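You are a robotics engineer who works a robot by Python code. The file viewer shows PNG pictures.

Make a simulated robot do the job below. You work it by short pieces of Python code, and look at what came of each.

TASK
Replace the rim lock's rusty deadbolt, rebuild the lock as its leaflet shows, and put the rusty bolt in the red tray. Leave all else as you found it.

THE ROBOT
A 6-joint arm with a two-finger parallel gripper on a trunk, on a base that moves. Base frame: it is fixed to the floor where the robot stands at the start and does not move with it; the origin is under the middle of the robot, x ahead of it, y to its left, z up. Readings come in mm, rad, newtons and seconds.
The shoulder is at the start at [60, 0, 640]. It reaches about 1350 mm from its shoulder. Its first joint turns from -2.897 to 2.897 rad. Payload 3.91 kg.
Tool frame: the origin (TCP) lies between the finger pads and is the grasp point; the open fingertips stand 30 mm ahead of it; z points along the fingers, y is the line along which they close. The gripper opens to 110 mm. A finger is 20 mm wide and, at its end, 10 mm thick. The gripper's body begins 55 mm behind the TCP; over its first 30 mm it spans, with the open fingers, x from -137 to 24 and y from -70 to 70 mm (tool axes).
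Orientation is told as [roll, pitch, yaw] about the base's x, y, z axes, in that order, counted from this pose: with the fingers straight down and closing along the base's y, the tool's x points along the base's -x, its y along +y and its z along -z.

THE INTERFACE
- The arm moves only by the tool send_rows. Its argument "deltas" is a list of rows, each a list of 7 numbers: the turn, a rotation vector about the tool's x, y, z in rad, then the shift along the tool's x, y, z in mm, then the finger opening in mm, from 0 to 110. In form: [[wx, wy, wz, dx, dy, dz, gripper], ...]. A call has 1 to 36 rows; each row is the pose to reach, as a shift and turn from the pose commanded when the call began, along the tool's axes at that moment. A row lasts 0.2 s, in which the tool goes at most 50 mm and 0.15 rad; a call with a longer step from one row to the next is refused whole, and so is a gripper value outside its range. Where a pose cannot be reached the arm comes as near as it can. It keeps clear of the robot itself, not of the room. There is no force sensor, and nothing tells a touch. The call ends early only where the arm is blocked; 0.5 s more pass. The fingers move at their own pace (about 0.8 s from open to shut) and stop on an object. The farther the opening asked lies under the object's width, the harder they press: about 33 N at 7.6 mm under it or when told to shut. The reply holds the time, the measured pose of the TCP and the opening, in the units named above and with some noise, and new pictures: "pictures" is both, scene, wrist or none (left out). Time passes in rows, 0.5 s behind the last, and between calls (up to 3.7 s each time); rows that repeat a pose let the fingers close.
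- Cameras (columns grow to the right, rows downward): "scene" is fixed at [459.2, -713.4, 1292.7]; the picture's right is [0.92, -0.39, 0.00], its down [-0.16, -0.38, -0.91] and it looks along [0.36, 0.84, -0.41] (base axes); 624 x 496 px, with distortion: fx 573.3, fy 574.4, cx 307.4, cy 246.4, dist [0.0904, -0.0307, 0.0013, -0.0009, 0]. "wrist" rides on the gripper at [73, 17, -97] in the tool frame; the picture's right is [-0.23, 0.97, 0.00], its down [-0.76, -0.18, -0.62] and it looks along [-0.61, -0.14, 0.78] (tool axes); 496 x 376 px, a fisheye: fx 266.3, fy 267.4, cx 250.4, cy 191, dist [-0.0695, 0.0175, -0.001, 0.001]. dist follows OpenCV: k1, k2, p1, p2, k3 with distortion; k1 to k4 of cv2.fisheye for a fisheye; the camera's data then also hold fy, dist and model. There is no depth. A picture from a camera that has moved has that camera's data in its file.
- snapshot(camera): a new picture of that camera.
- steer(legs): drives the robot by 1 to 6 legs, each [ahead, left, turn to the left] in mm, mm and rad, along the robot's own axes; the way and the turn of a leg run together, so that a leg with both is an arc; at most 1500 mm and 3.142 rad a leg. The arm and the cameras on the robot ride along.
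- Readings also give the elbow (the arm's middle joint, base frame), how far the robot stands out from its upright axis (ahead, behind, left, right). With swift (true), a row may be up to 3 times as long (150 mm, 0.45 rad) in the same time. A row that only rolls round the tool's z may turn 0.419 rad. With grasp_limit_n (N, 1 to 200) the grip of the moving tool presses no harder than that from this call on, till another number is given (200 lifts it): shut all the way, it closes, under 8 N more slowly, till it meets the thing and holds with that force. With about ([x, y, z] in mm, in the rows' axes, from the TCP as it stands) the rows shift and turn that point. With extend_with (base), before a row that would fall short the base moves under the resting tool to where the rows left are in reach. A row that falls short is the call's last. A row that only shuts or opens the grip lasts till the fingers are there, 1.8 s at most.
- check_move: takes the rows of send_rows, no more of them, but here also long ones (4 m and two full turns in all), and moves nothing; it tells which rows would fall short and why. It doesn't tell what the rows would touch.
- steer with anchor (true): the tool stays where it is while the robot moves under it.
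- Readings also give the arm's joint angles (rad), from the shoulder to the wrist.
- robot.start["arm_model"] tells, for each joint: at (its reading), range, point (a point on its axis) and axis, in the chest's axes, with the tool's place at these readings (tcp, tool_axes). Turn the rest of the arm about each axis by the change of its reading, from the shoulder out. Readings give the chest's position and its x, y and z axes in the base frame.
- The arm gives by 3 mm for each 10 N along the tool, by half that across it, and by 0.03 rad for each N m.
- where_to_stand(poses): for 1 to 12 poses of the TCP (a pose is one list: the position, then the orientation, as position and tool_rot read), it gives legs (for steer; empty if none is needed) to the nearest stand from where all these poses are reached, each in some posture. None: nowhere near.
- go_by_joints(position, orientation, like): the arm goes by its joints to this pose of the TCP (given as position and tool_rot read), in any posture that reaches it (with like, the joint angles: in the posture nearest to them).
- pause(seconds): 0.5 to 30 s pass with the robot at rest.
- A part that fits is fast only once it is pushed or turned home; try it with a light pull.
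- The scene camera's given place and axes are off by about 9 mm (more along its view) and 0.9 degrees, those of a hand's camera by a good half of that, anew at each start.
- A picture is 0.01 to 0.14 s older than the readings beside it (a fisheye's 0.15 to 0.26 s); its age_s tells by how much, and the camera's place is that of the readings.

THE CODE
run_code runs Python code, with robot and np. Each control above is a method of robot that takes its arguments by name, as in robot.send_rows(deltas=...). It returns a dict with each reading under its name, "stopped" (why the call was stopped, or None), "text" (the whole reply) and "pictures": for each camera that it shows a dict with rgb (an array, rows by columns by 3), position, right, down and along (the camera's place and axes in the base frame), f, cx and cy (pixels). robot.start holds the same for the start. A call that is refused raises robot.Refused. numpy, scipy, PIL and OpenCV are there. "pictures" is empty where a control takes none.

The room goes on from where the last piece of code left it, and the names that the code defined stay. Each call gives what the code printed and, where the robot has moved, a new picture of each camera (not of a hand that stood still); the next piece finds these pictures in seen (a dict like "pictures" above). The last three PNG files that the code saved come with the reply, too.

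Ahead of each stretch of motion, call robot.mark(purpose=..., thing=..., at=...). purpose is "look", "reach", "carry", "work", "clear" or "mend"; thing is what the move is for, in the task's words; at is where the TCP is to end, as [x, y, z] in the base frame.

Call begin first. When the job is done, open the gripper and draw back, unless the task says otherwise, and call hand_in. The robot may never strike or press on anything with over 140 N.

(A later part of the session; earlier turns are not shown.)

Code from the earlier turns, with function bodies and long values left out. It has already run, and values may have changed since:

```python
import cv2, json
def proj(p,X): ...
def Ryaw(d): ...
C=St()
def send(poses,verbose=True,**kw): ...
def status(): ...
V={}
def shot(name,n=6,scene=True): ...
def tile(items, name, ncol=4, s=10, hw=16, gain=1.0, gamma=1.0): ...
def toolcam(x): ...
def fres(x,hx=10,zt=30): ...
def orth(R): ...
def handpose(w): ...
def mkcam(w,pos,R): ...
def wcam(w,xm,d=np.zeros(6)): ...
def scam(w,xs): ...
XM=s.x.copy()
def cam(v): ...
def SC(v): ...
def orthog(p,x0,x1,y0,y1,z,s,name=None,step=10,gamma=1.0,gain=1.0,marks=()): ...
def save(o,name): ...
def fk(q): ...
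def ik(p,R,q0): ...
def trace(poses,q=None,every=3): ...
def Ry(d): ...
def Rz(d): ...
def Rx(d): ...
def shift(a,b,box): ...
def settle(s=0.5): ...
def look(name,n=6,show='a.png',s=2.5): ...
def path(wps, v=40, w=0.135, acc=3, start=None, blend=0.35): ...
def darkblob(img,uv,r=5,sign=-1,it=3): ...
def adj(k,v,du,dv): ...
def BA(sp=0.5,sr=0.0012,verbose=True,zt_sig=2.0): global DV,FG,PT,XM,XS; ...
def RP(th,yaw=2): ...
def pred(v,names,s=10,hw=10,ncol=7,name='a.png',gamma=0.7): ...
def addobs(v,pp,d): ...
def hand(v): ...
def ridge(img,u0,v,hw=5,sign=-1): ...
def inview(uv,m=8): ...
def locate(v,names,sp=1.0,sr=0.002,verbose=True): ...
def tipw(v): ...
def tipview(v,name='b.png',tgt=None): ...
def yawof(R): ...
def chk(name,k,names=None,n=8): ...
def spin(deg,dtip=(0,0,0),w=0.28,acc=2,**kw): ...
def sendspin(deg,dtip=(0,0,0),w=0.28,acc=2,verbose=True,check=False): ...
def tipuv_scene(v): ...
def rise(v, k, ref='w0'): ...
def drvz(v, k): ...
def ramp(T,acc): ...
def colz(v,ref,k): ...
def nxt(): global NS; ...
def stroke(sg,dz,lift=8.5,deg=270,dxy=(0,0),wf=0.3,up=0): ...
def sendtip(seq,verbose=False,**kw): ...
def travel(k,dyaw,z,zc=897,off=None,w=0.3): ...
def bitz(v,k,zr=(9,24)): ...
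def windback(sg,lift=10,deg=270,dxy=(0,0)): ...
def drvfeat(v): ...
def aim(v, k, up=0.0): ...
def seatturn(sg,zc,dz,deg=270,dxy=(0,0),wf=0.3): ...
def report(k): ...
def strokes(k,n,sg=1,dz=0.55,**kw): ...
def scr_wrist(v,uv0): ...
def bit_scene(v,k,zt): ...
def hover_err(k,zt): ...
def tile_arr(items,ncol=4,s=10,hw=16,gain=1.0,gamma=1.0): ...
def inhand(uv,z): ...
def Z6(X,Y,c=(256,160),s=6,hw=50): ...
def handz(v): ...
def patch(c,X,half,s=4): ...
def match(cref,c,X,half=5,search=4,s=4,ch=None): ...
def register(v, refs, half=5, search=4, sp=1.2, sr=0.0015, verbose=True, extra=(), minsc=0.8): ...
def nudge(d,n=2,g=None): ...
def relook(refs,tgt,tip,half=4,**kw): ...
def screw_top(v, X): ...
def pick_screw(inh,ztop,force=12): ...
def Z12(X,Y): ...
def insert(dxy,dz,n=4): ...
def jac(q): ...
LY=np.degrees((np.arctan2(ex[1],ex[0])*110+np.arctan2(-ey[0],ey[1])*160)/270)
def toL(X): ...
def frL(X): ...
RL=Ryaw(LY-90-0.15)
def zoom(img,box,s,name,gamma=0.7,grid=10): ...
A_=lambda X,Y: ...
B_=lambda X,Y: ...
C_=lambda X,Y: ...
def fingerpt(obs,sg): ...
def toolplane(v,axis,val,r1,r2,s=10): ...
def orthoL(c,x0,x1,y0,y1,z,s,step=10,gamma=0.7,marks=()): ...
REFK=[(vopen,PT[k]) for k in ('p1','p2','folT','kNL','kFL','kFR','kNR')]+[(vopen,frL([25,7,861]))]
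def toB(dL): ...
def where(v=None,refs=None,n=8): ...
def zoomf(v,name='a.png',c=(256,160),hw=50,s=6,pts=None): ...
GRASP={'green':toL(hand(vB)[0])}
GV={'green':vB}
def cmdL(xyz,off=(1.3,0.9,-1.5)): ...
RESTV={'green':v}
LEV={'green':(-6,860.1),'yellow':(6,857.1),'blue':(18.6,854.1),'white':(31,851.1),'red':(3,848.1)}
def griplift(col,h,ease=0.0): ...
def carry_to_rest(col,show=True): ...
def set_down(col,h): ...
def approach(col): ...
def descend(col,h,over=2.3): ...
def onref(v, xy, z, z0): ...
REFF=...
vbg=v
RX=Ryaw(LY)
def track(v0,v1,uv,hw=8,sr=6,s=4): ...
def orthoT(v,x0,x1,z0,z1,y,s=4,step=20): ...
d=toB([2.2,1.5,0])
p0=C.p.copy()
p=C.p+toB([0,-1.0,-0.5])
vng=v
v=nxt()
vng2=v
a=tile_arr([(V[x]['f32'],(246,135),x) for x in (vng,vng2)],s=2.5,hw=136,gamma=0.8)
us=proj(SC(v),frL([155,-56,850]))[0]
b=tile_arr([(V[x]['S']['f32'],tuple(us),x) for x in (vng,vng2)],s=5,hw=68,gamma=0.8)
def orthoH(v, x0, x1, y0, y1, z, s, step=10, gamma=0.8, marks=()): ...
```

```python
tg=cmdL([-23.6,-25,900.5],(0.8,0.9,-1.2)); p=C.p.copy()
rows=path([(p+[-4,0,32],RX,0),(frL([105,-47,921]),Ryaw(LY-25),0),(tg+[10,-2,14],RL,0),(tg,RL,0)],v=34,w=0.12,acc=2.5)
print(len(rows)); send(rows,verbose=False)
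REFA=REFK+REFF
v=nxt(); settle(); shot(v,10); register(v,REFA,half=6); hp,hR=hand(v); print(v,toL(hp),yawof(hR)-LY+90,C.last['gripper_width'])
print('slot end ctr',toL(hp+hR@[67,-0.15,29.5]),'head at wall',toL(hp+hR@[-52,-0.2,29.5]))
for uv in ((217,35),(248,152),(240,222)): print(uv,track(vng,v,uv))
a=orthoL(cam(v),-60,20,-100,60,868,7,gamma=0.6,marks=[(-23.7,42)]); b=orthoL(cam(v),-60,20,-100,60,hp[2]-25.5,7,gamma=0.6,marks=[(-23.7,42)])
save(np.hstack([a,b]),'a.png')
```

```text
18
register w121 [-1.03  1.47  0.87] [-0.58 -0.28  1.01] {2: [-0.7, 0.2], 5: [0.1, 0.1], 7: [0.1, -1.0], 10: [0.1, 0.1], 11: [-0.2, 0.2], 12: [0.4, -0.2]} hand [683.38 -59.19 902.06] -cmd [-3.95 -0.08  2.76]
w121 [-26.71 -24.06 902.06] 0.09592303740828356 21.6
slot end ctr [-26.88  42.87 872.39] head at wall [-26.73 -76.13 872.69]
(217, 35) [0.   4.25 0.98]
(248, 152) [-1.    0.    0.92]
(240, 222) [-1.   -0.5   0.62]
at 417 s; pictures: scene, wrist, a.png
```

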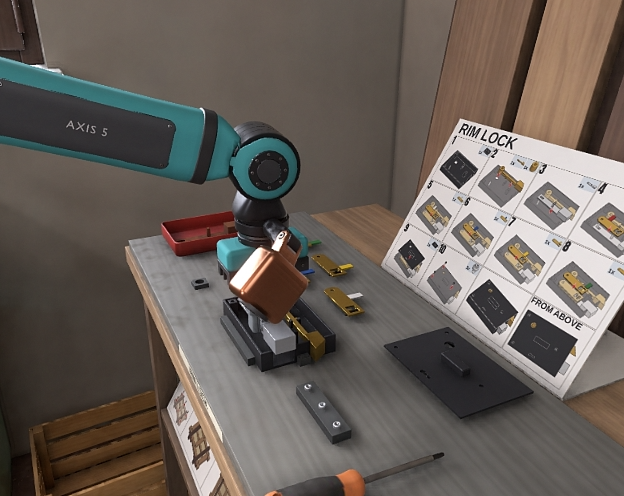

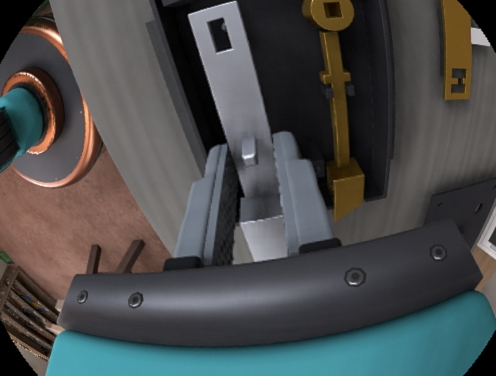

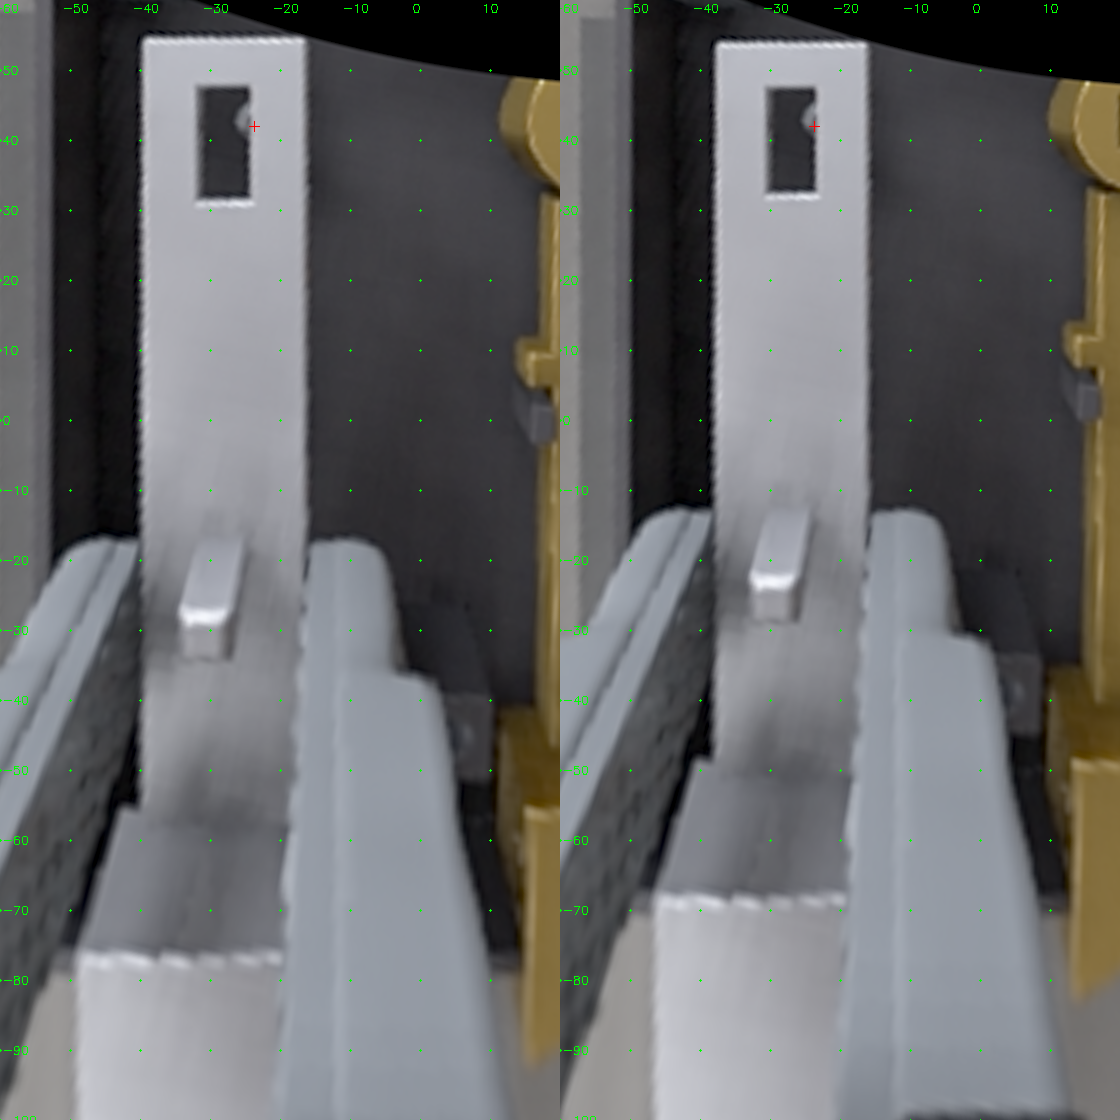

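```python
def bolt_look(show=True):
    v=nxt(); settle(); shot(v,10); register(v,REFA,half=6,verbose=False); hp,hR=hand(v); print(v,'hand',toL(hp),'yaw',round(yawof(hR)-LY+90,2),'hand-cmd',hp-C.p,'read z',C.last['position'][2],C.last['gripper_width'])
    print('slot end ctr',toL(hp+hR@[67,-0.15,29.5]),'head at wall',toL(hp+hR@[-52,-0.2,29.5]))
    if show:
        a=orthoL(cam(v),-60,20,-100,60,868,6,gamma=0.6,marks=[(-23.7,42)]); b=orthoL(cam(v),-44,-4,20,60,hp[2]-25.5,12,gamma=0.7,step=5); us=proj(SC(v),frL([-23,-80,862]))[0]
        c_=tile_arr([(V[v]['S']['f32'],tuple(us),v)],s=10,hw=24,gamma=0.6)
        save(np.hstack([a,np.vstack([b,c_])]),'a.png')
    return v
nudge(toB([2.8,0,-3.0]),n=3); v=bolt_look()
```

```text
w122 hand [-23.54 -23.97 898.72] yaw 0.14 hand-cmd [-3.58  0.02  2.42] read z 898.6 21.6
slot end ctr [-23.77  42.96 869.06] head at wall [-23.53 -76.04 869.34]
at 419 s; pictures: scene, wrist, a.png
```

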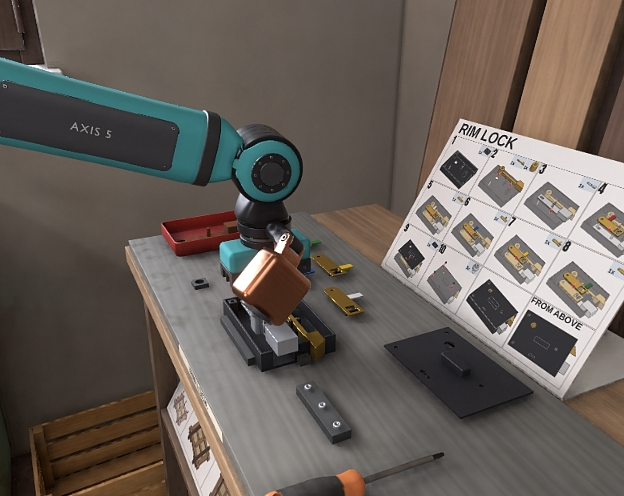

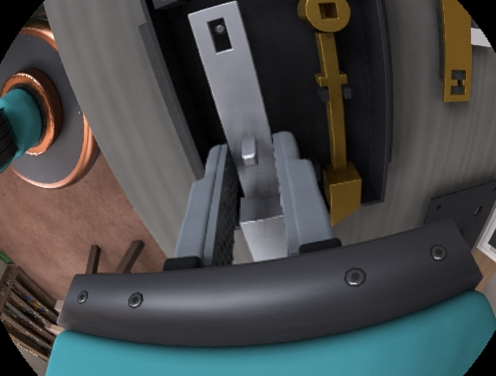

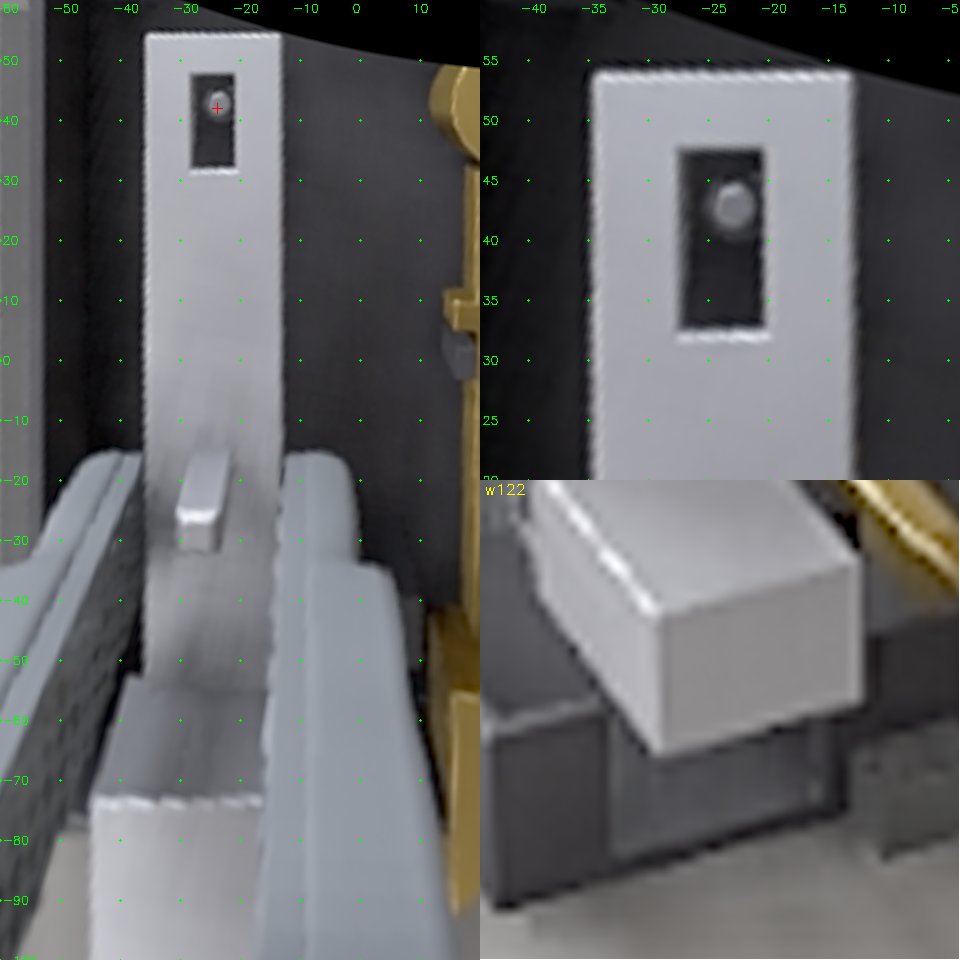

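```python
insert((0,0),-9,n=4); v=bolt_look()
```

```text
w123 hand [-22.82 -23.54 889.57] yaw -0.11 hand-cmd [-2.87  0.48  2.27] read z 888.4 21.6
slot end ctr [-22.87  43.44 860.04] head at wall [-23.14 -75.55 860.09]
at 420 s; pictures: scene, wrist, a.png
```

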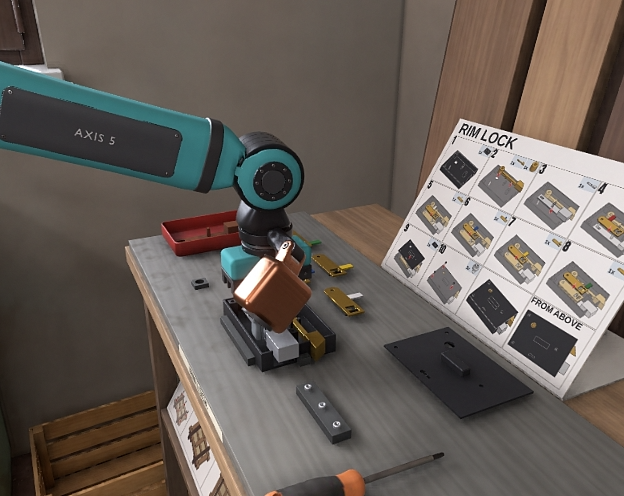

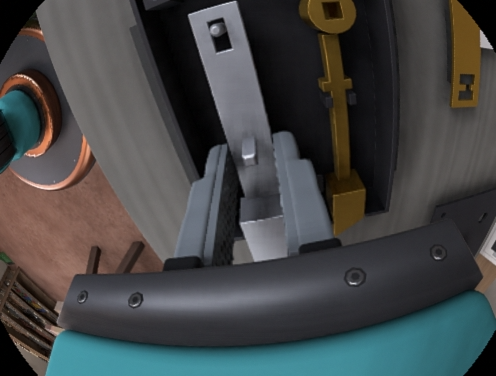

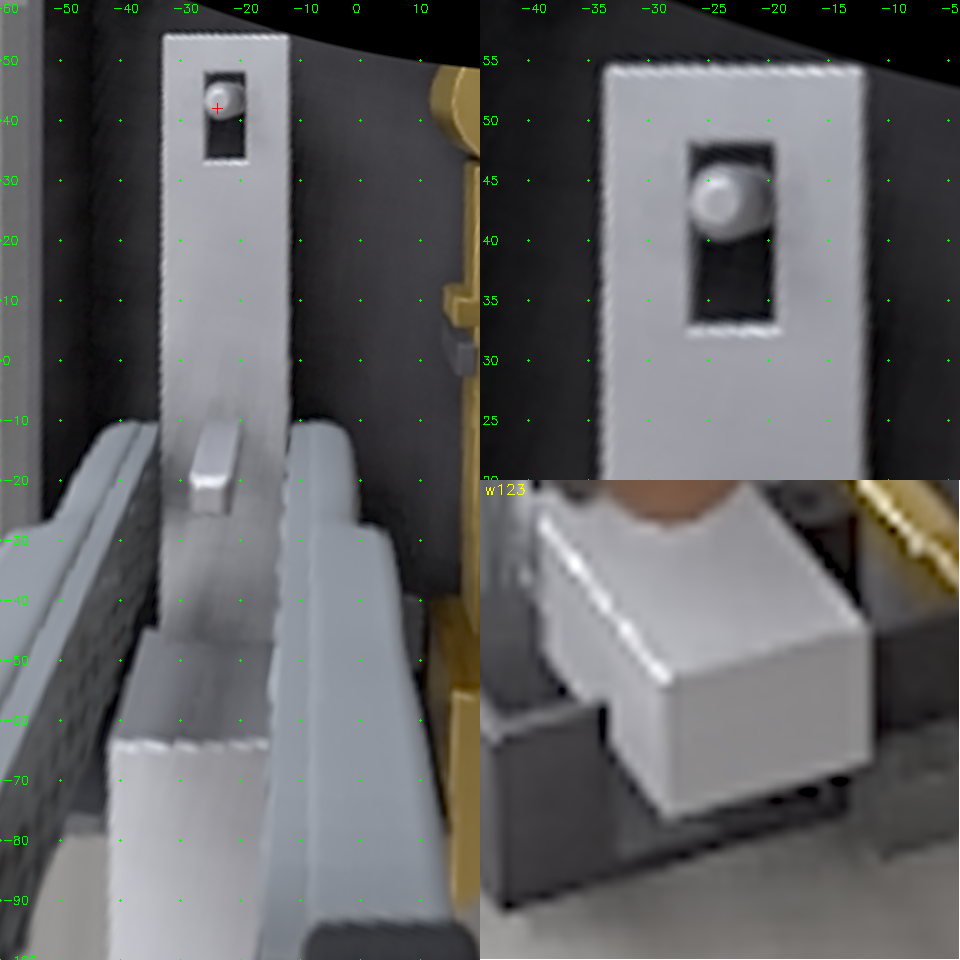

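```python
d=toB([-0.4,-1.3,-16.0]); p0=C.p.copy()
send([(p0+d*[min(1,1.5*s),min(1,1.5*s),s],RL,0) for s in ramp(4,1.5)],verbose=False); v=bolt_look(False); vnb=v
T=[]
for x in ('w110',v):
    T.append(np.vstack([orthoL(cam(x),-44,-4,22,58,848,12,gamma=0.7,step=5),orthoL(cam(x),-44,-4,-62,-8,865.5,12,gamma=0.7,step=5)]))
save(np.hstack(T),'a.png')
```

```text
w124 hand [-23.51 -25.63 874.64] yaw -0.21 hand-cmd [-3.13 -0.32  3.34] read z 874.9 21.6
slot end ctr [-23.35  41.3  844.98] head at wall [-23.84 -77.7  845.26]
at 422 s; pictures: scene, wrist, a.png
```

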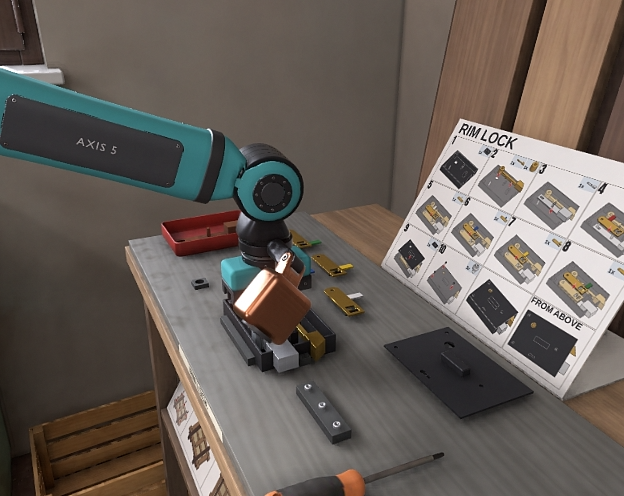

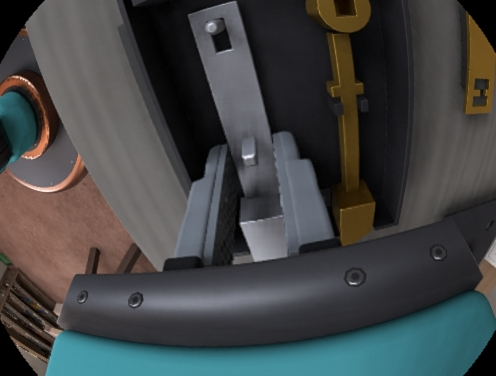

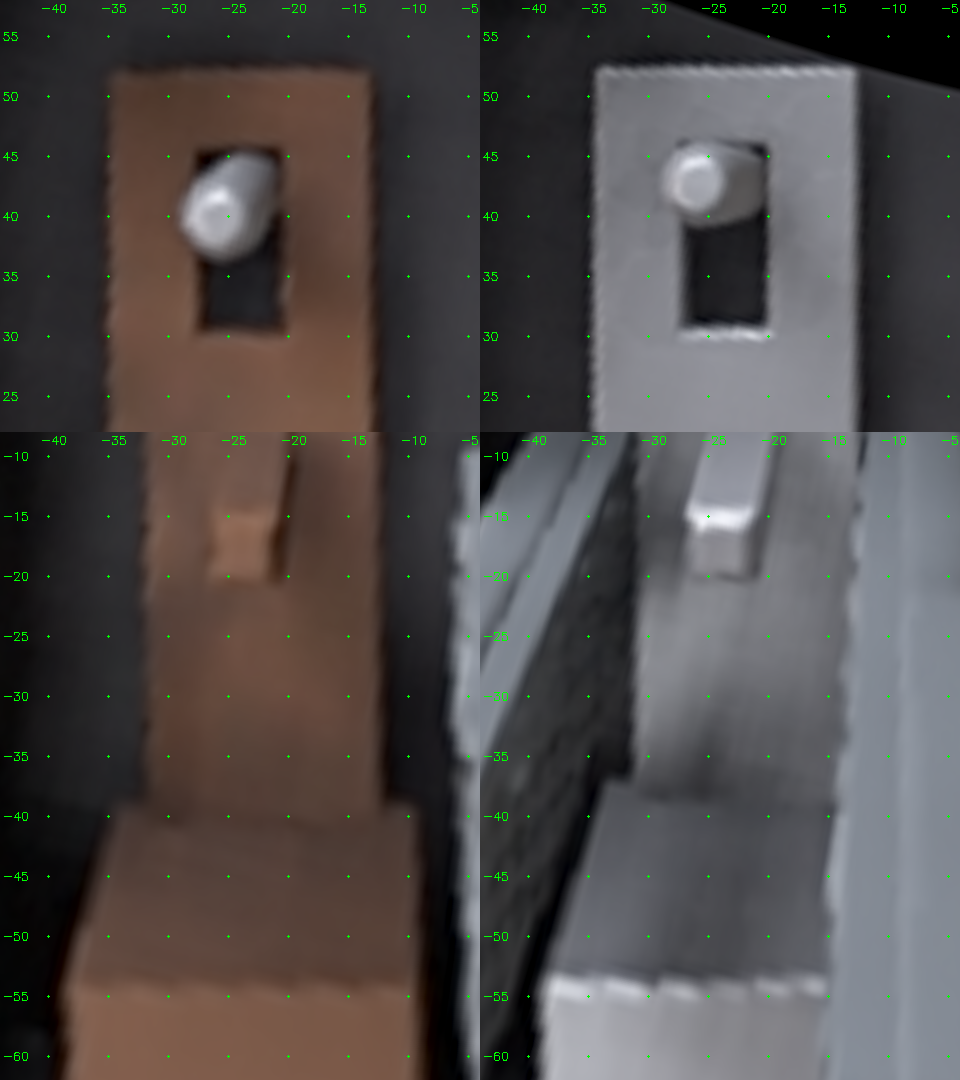

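```python
robot.mark(purpose='clear',thing='new deadbolt',at=frL([-23.5,-25.6,905]).round().tolist())
p=C.p+[0,0,-0.4]; send([(p,RL,0),(p,RL,31)],verbose=False)
RH={c:toL(hand(RESTV[c])[0]) for c in RESTV}; print(RH,GRASP)
def to_rest(col,look_on_way=True):
    robot.mark(purpose='reach',thing=col+' lever',at=frL(RH[col]).round().tolist())
    tg=cmdL(RH[col]+[0,0,9],(1.5,1.5,-1.5)); p=C.p.copy(); dirn=tg-p; dirn[2]=0; dirn/=np.linalg.norm(dirn)
    up=[(np.array([p[0]+0.2,p[1]+0.3,z]),RL,C.g) for z in (p[2]+3,p[2]+10)]
    send(up+path([(p*[1,1,0]+[0,0,908],RL,C.g),(p*[1,1,0]+dirn*25+[0,0,918],RL,35),(tg*[1,1,0]-dirn*14+[0,0,912],RL,35),(tg,RL,35)],v=38,acc=2,start=up[-1]),verbose=False)
    v=nxt(); settle(); shot(v,8); print(v,'hover hand',toL(hand(v)[0]),'w',V[v]['gw']); return v
v=to_rest('red')
def lev_ortho(v,col,s=7):
    h=RH[col]; zt=h[2]-27; y0=h[1]-GRASP[col][1]
    return orthoL(cam(v),round(h[0])-30,round(h[0])+45,round(y0)-50,round(y0)+62,zt,s,gamma=0.8)
save(np.hstack([lev_ortho(x,'red') for x in (RESTV['red'],v)]),'a.png')
```

```text
{'green': array([162.01, 271.09, 876.95]), 'yellow': array([163.19, 148.65, 876.89]), 'blue': array([ 93.29, 159.42, 875.58]), 'white': array([124.28,  48.73, 877.95]), 'red': array([  4.93, 151.09, 870.54])} {'green': array([-22.86,  -5.42, 890.33]), 'yellow': array([-23.49,   5.14, 887.15]), 'blue': array([-23.3 ,  16.09, 884.51]), 'white': array([-22.76,  30.  , 881.6 ]), 'red': array([-22.95,   3.9 , 876.78])}
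w125 hover hand [  3.65 150.61 879.49] w 34.4
at 427 s; pictures: scene, wrist, a.png
```

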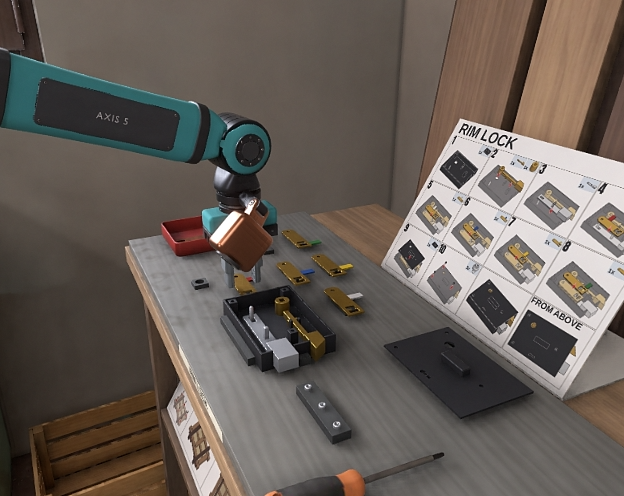

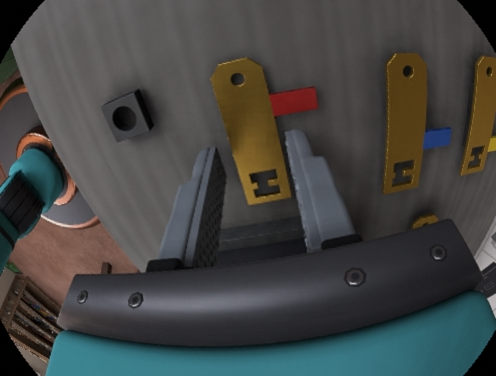

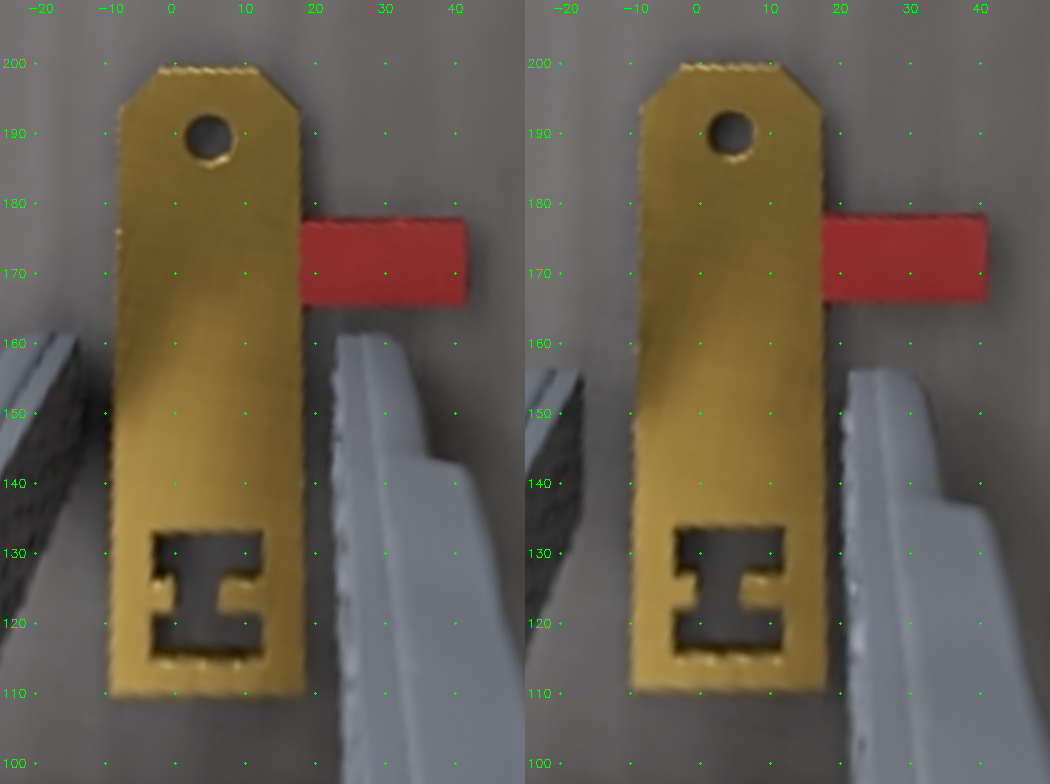

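```python
TABY={'red':24,'white':11,'blue':-1.4,'yellow':-14,'green':-26.5}
def lev_refs(col):
    h=RH[col]; zt=h[2]-27; y0=h[1]-GRASP[col][1]; r=RESTV[col]
    return [(r,frL([h[0]+dx,y0+dy,zt])) for dx,dy in ((0,42),(-7,50.5),(7,50.5),(-7,-15),(7,-15),(-7,-31),(7,-31),(36,TABY[col]+5),(36,TABY[col]-5))]
def lev_where(col,v=None):
    if v is None: v=nxt(); settle(); shot(v,8)
    register(v,lev_refs(col),half=5,sp=3,verbose=True); h=toL(hand(v)[0]); print(v,'hand-rest',h-RH[col],'read z',V[v]['read'][0][2],'cmd z',C.p[2],'w',V[v]['gw']); return v,h
v,h=lev_where('red',v)
d=toB(RH['red']-h+[-0.2,0,-0.8]); p0=C.p.copy()
send([(p0+d*[min(1,2*s),min(1,2*s),s],RL,33) for s in ramp(2.5,1.5)],verbose=False)
v,h=lev_where('red')
```

```text
register w125 [ 0.51 -0.4   0.4 ] [ 0.18 -0.08  0.41] {0: [0.1, -0.0], 1: [-0.2, 0.0], 2: [-0.1, -0.0], 3: [-0.0, 0.0], 4: [0.0, -0.0], 5: [-0.0, -0.1], 6: [0.1, -0.0], 7: [-0.0, 0.0], 8: [0.0, 0.1]} hand [707.58 116.1  879.89] -cmd [-2.25 -2.44  1.85]
w125 hand-rest [-0.79 -0.91  9.35] read z 879.9 cmd z 878.0418283342816 w 34.4
register w126 [-0.03 -1.51  0.38] [ 0.41 -0.17  0.08] {0: [0.0, -0.2], 1: [-0.5, 0.2], 2: [0.0, -0.0], 3: [0.0, 0.0], 4: [0.1, -0.1], 5: [0.1, -0.3], 6: [-0.3, 0.1], 7: [0.1, 0.1], 8: [0.1, 0.1]} hand [708.97 116.61 870.66] -cmd [-1.42 -2.85  2.77]
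w126 hand-rest [ 0.61 -0.44  0.12] read z 870.5 cmd z 867.895834408726 w 32.7
at 428 s; pictures: scene, wrist
```

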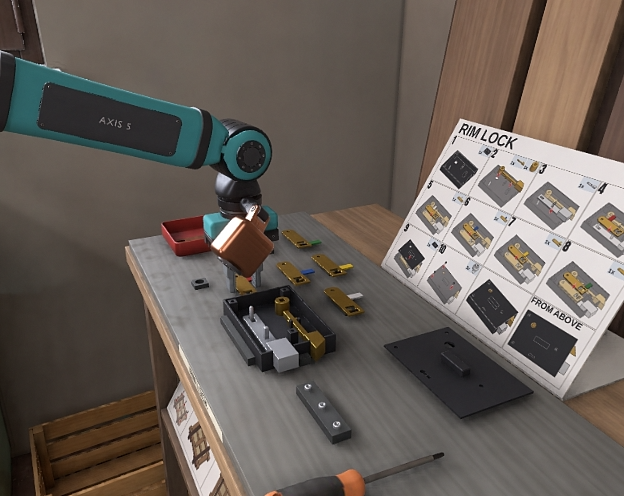

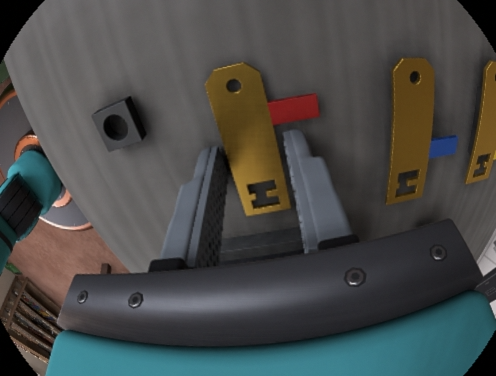

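```python
p=C.p+toB([-0.4,0,0.3]); send([(p,RL,31),(p,RL,0)],grasp_limit_n=20,verbose=False)
v=nxt(); settle(); shot(v,8); GV2={'red':v}; print(v,V[v]['gw'])
save(np.hstack([orthoH(x,-50,60,-25,45,27,8) for x in (GV['red'],v)]),'a.png')
```

```text
w127 26.6
at 430 s; pictures: scene, wrist, a.png
```

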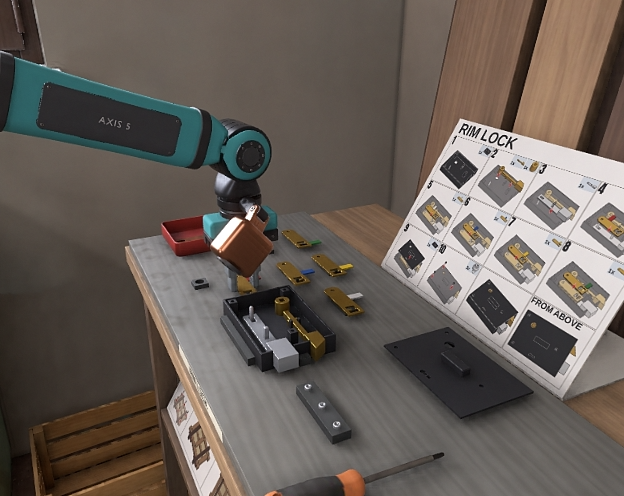

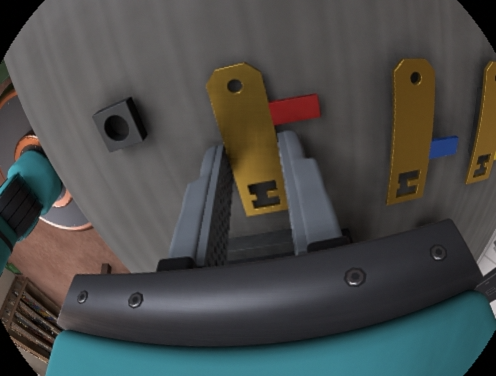

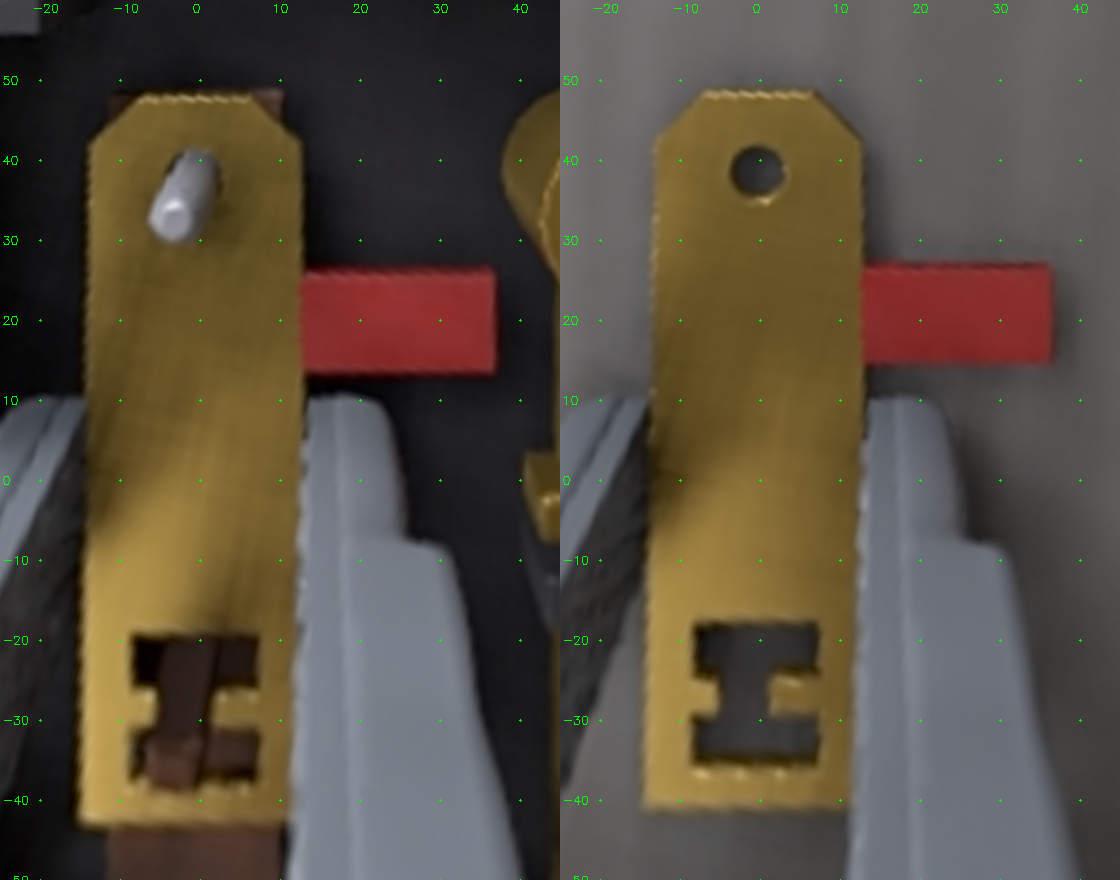

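```python
HOLE={'red':np.array([38.3,-0.15,27.])}
def lev_look(col,show=True):
    v=nxt(); settle(); shot(v,10); register(v,REFA,half=6,verbose=False); hp,hR=hand(v)
    H=toL(hp+hR@HOLE[col]); print(v,'hand',toL(hp),'yaw',round(yawof(hR)-LY+90,2),'hand-cmd',hp-C.p,'read z',C.last['position'][2],C.last['gripper_width'],'hole',H)
    if show:
        a=orthoL(cam(v),-60,20,-60,60,H[2],8,gamma=0.6); b=orthoL(cam(v),-36,-12,30,54,867,20,gamma=0.6,step=4,marks=[(-23.7,42)]); c_=orthoL(cam(v),-36,-12,-32,-8,865.5,20,gamma=0.6,step=4,marks=[(-23.7,-17.4)])
        save(np.hstack([a,np.vstack([b,c_])]),'a.png')
    return v,H
def to_pin(col,off=(1.8,1.0,-1.8)):
    H=HOLE[col]; T=[-23.7-H[1],42.3-H[0],899.5]; robot.mark(purpose='carry',thing=col+' lever',at=frL([T[0],T[1],LEV[col][1]+30]).round().tolist())
    tg=cmdL(T,off); p=C.p.copy(); dirn=tg-p; dirn[2]=0; dirn/=np.linalg.norm(dirn)
    send(path([(p+[0,0,20],RL,0),(p*[1,1,0]+dirn*22+[0,0,914],RL,0),(tg*[1,1,0]-dirn*14+[0,0,912],RL,0),(tg+[0,0,5],RL,0),(tg,RL,0)],v=36,acc=2.5),verbose=False)
    return lev_look(col)
v,H=to_pin('red')
```

```text
w128 hand [-24.2    2.92 899.92] yaw 0.15 hand-cmd [-2.41 -2.1   2.22] read z 899.6 26.6 hole [-24.55  41.14 872.8 ]
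at 432 s; pictures: scene, wrist, a.png
```

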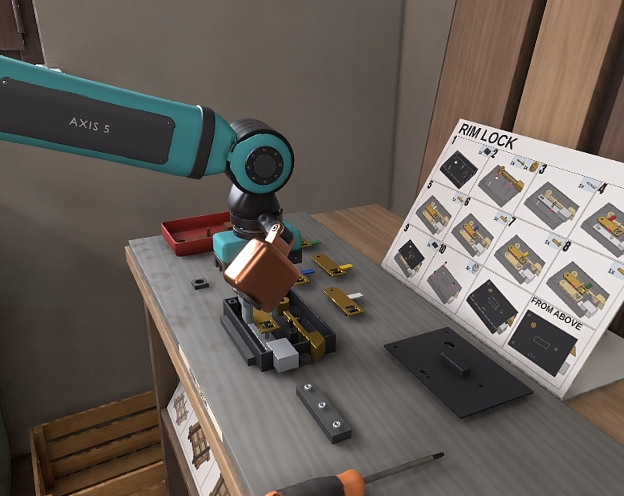

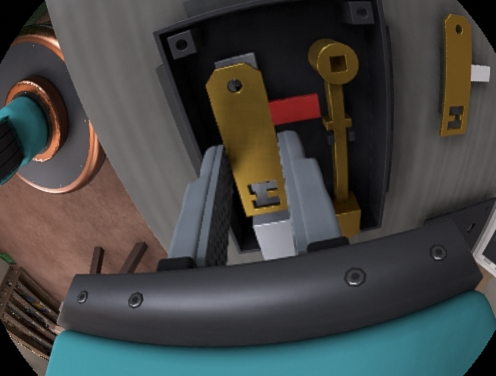

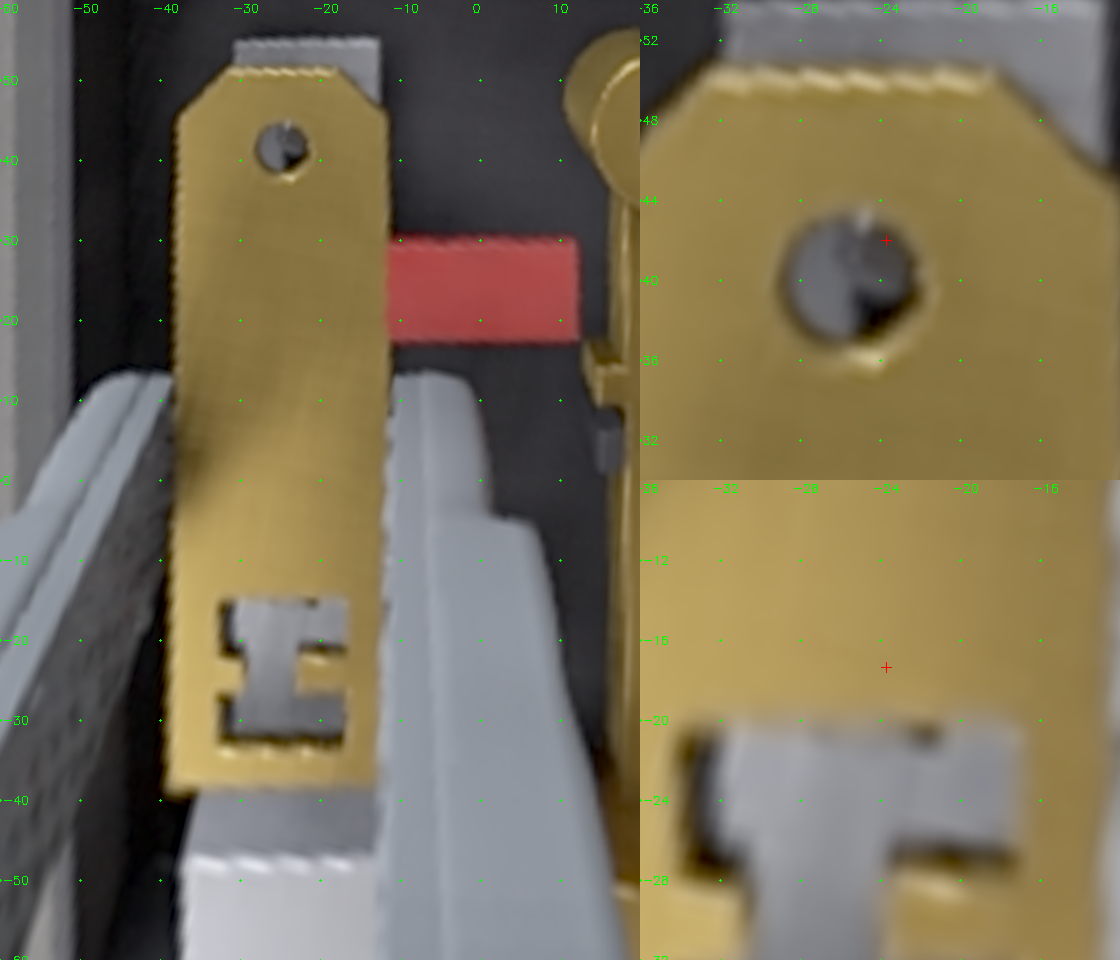

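```python
e=toB([-23.7-H[0]-0.2,42.4-H[1],0]); insert(e[:2],-8,n=4); v,H=lev_look('red')
```

```text
w129 hand [-22.8    3.76 890.68] yaw 0.24 hand-cmd [-1.64 -2.49  0.98] read z 889.0 26.6 hole [-23.2   41.9  863.45]
at 434 s; pictures: scene, wrist, a.png
```

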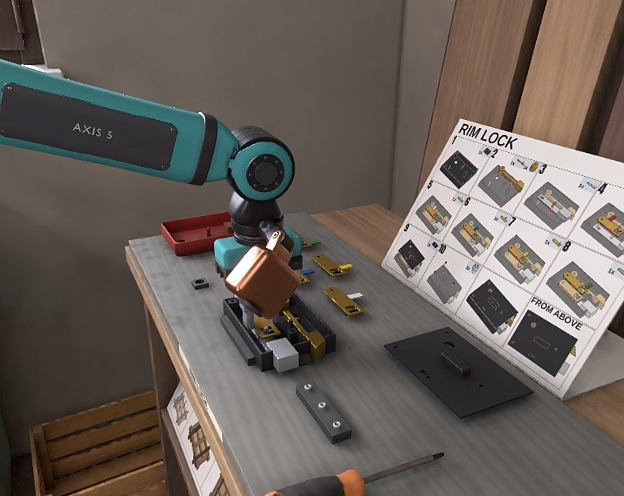

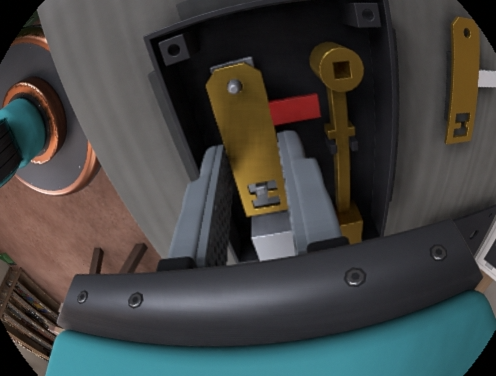

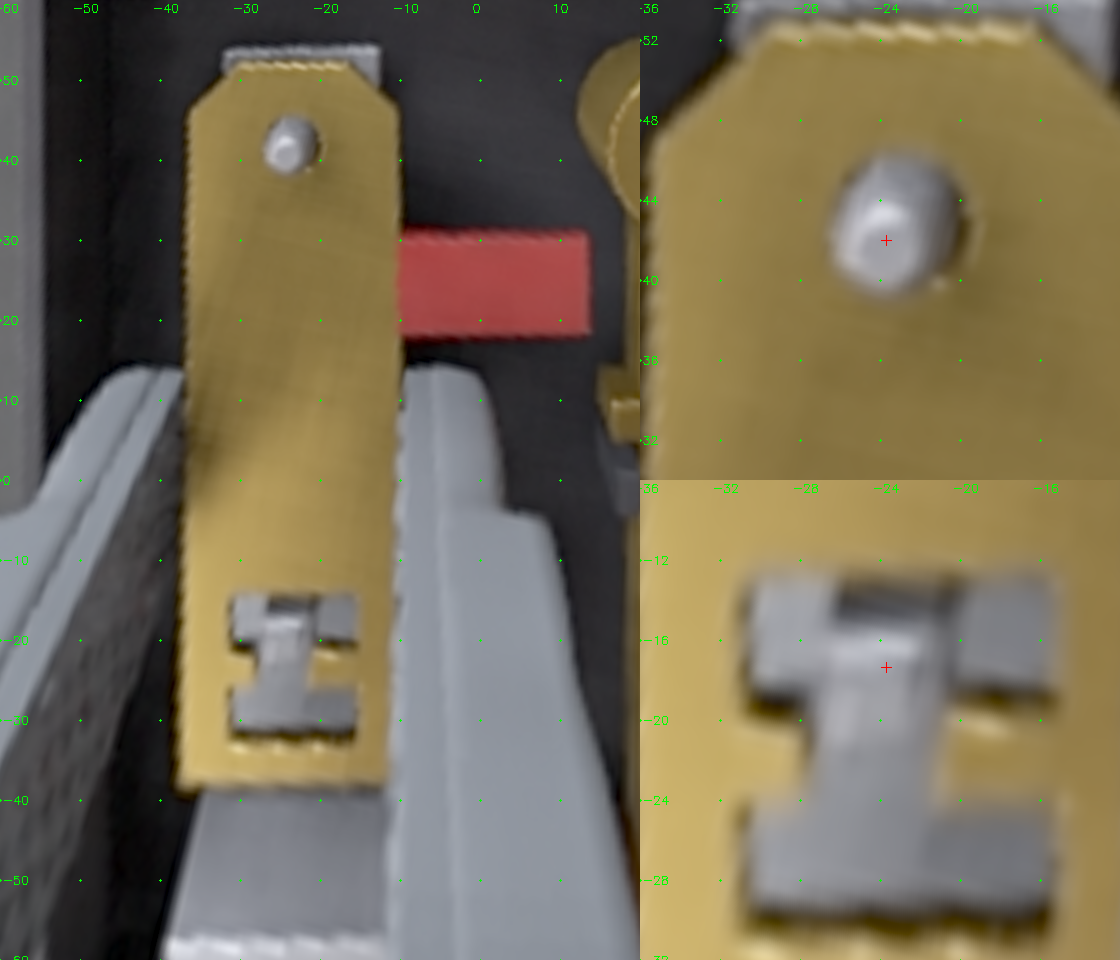

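```python
def lev_down(col,v,over=1.0):
    h=toL(hand(v)[0]); zt=LEV[col][1]+HOLE[col][2]+3; H=toL(hand(v)[0]+hand(v)[1]@HOLE[col])
    d=toB([np.clip(-23.7-H[0],-0.6,0.6),np.clip(42.1-H[1],-0.5,0.5),zt-h[2]-over]); p0=C.p.copy(); n=max(2,int(np.ceil(abs(d[2])/4.5)))
    send([(p0+d*[min(1,2*s),min(1,2*s),s],RL,0) for s in ramp(n,1.2)],verbose=False)
    v,H=lev_look(col); print('lever top',H[2],'wanted',LEV[col][1]+3,[track(GV2[col],v,uv).tolist() for uv in LEVUV[col]]); return v,H
LEVUV={'red':[(316,96),(247,214),(210,78)]}
v,H=lev_down('red',v)
```

```text
w130 hand [-23.81   3.81 878.32] yaw 0.05 hand-cmd [-2.14 -2.66  2.91] read z 878.2 26.6 hole [-24.02  42.   851.16]
lever top 851.1601989299669 wanted 850.4 [[0.75, -1.75, 0.66], [-0.25, 0.25, 0.85], [6.0, 1.0, 0.32]]
at 436 s; pictures: scene, wrist, a.png
```

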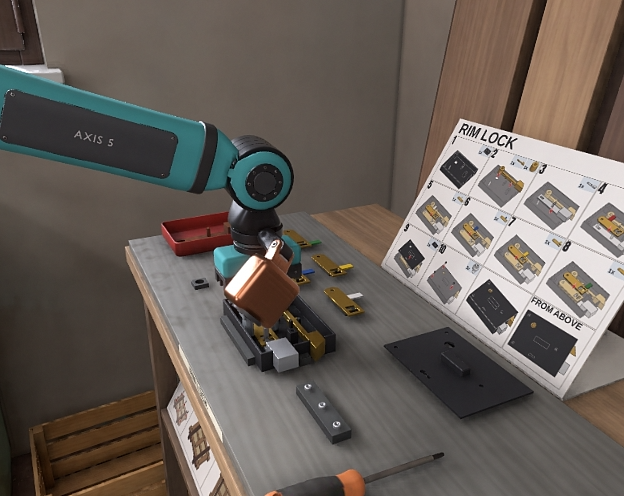

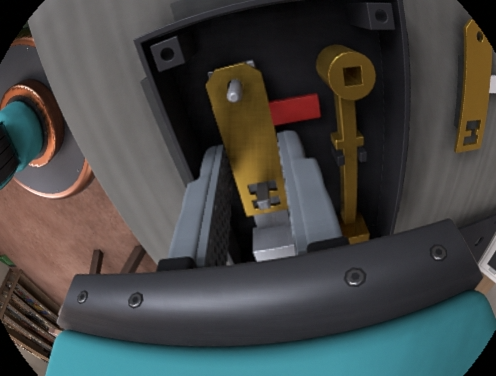

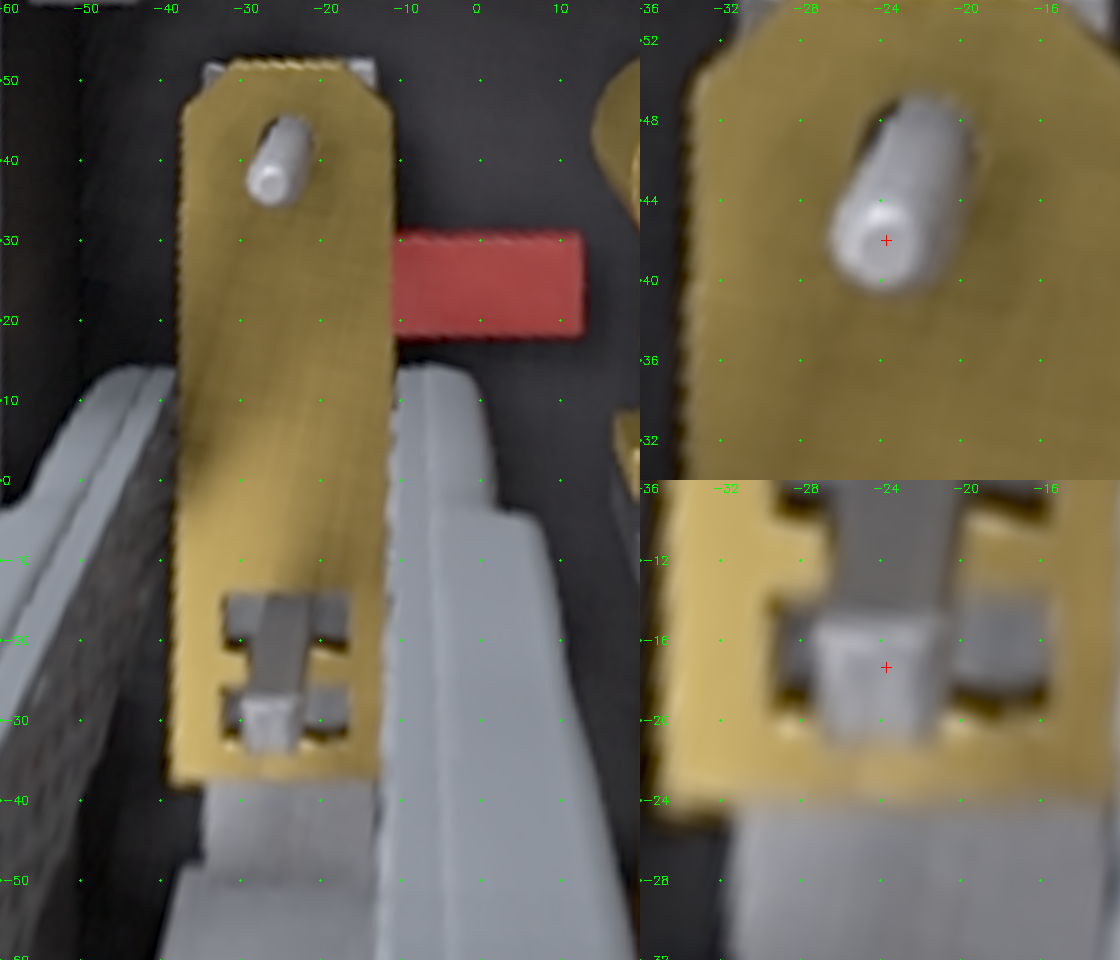

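```python
def release(col):
    robot.mark(purpose='clear',thing=col+' lever',at=(C.p*[1,1,0]+[0,0,908]).round().tolist()); send([(C.p+[0,0,0.3],RL,33)],verbose=False)
release('red'); v=to_rest('white'); v,h=lev_where('white',v)
save(np.hstack([lev_ortho(x,'white') for x in (RESTV['white'],v)]+[orthoH(GV['white'],-75,37,-25,45,27,7)]),'a.png')
```

```text
w131 hover hand [124.26  49.86 888.71] w 35.1
register w131 [-1.33 -0.77  0.88] [0.16 0.02 0.51] {0: [0.0, -0.1], 1: [-1.1, 0.4], 2: [0.2, -0.1], 3: [0.2, -0.1], 4: [-0.1, 0.1], 5: [-0.0, -0.1], 6: [0.1, -0.0]} hand [830.1   19.65 889.6 ] -cmd [-2.9  -1.14  4.15]
w131 hand-rest [-1.38  0.41 11.65] read z 887.9 cmd z 885.4514645644568 w 35.1
at 440 s; pictures: scene, wrist, a.png
```

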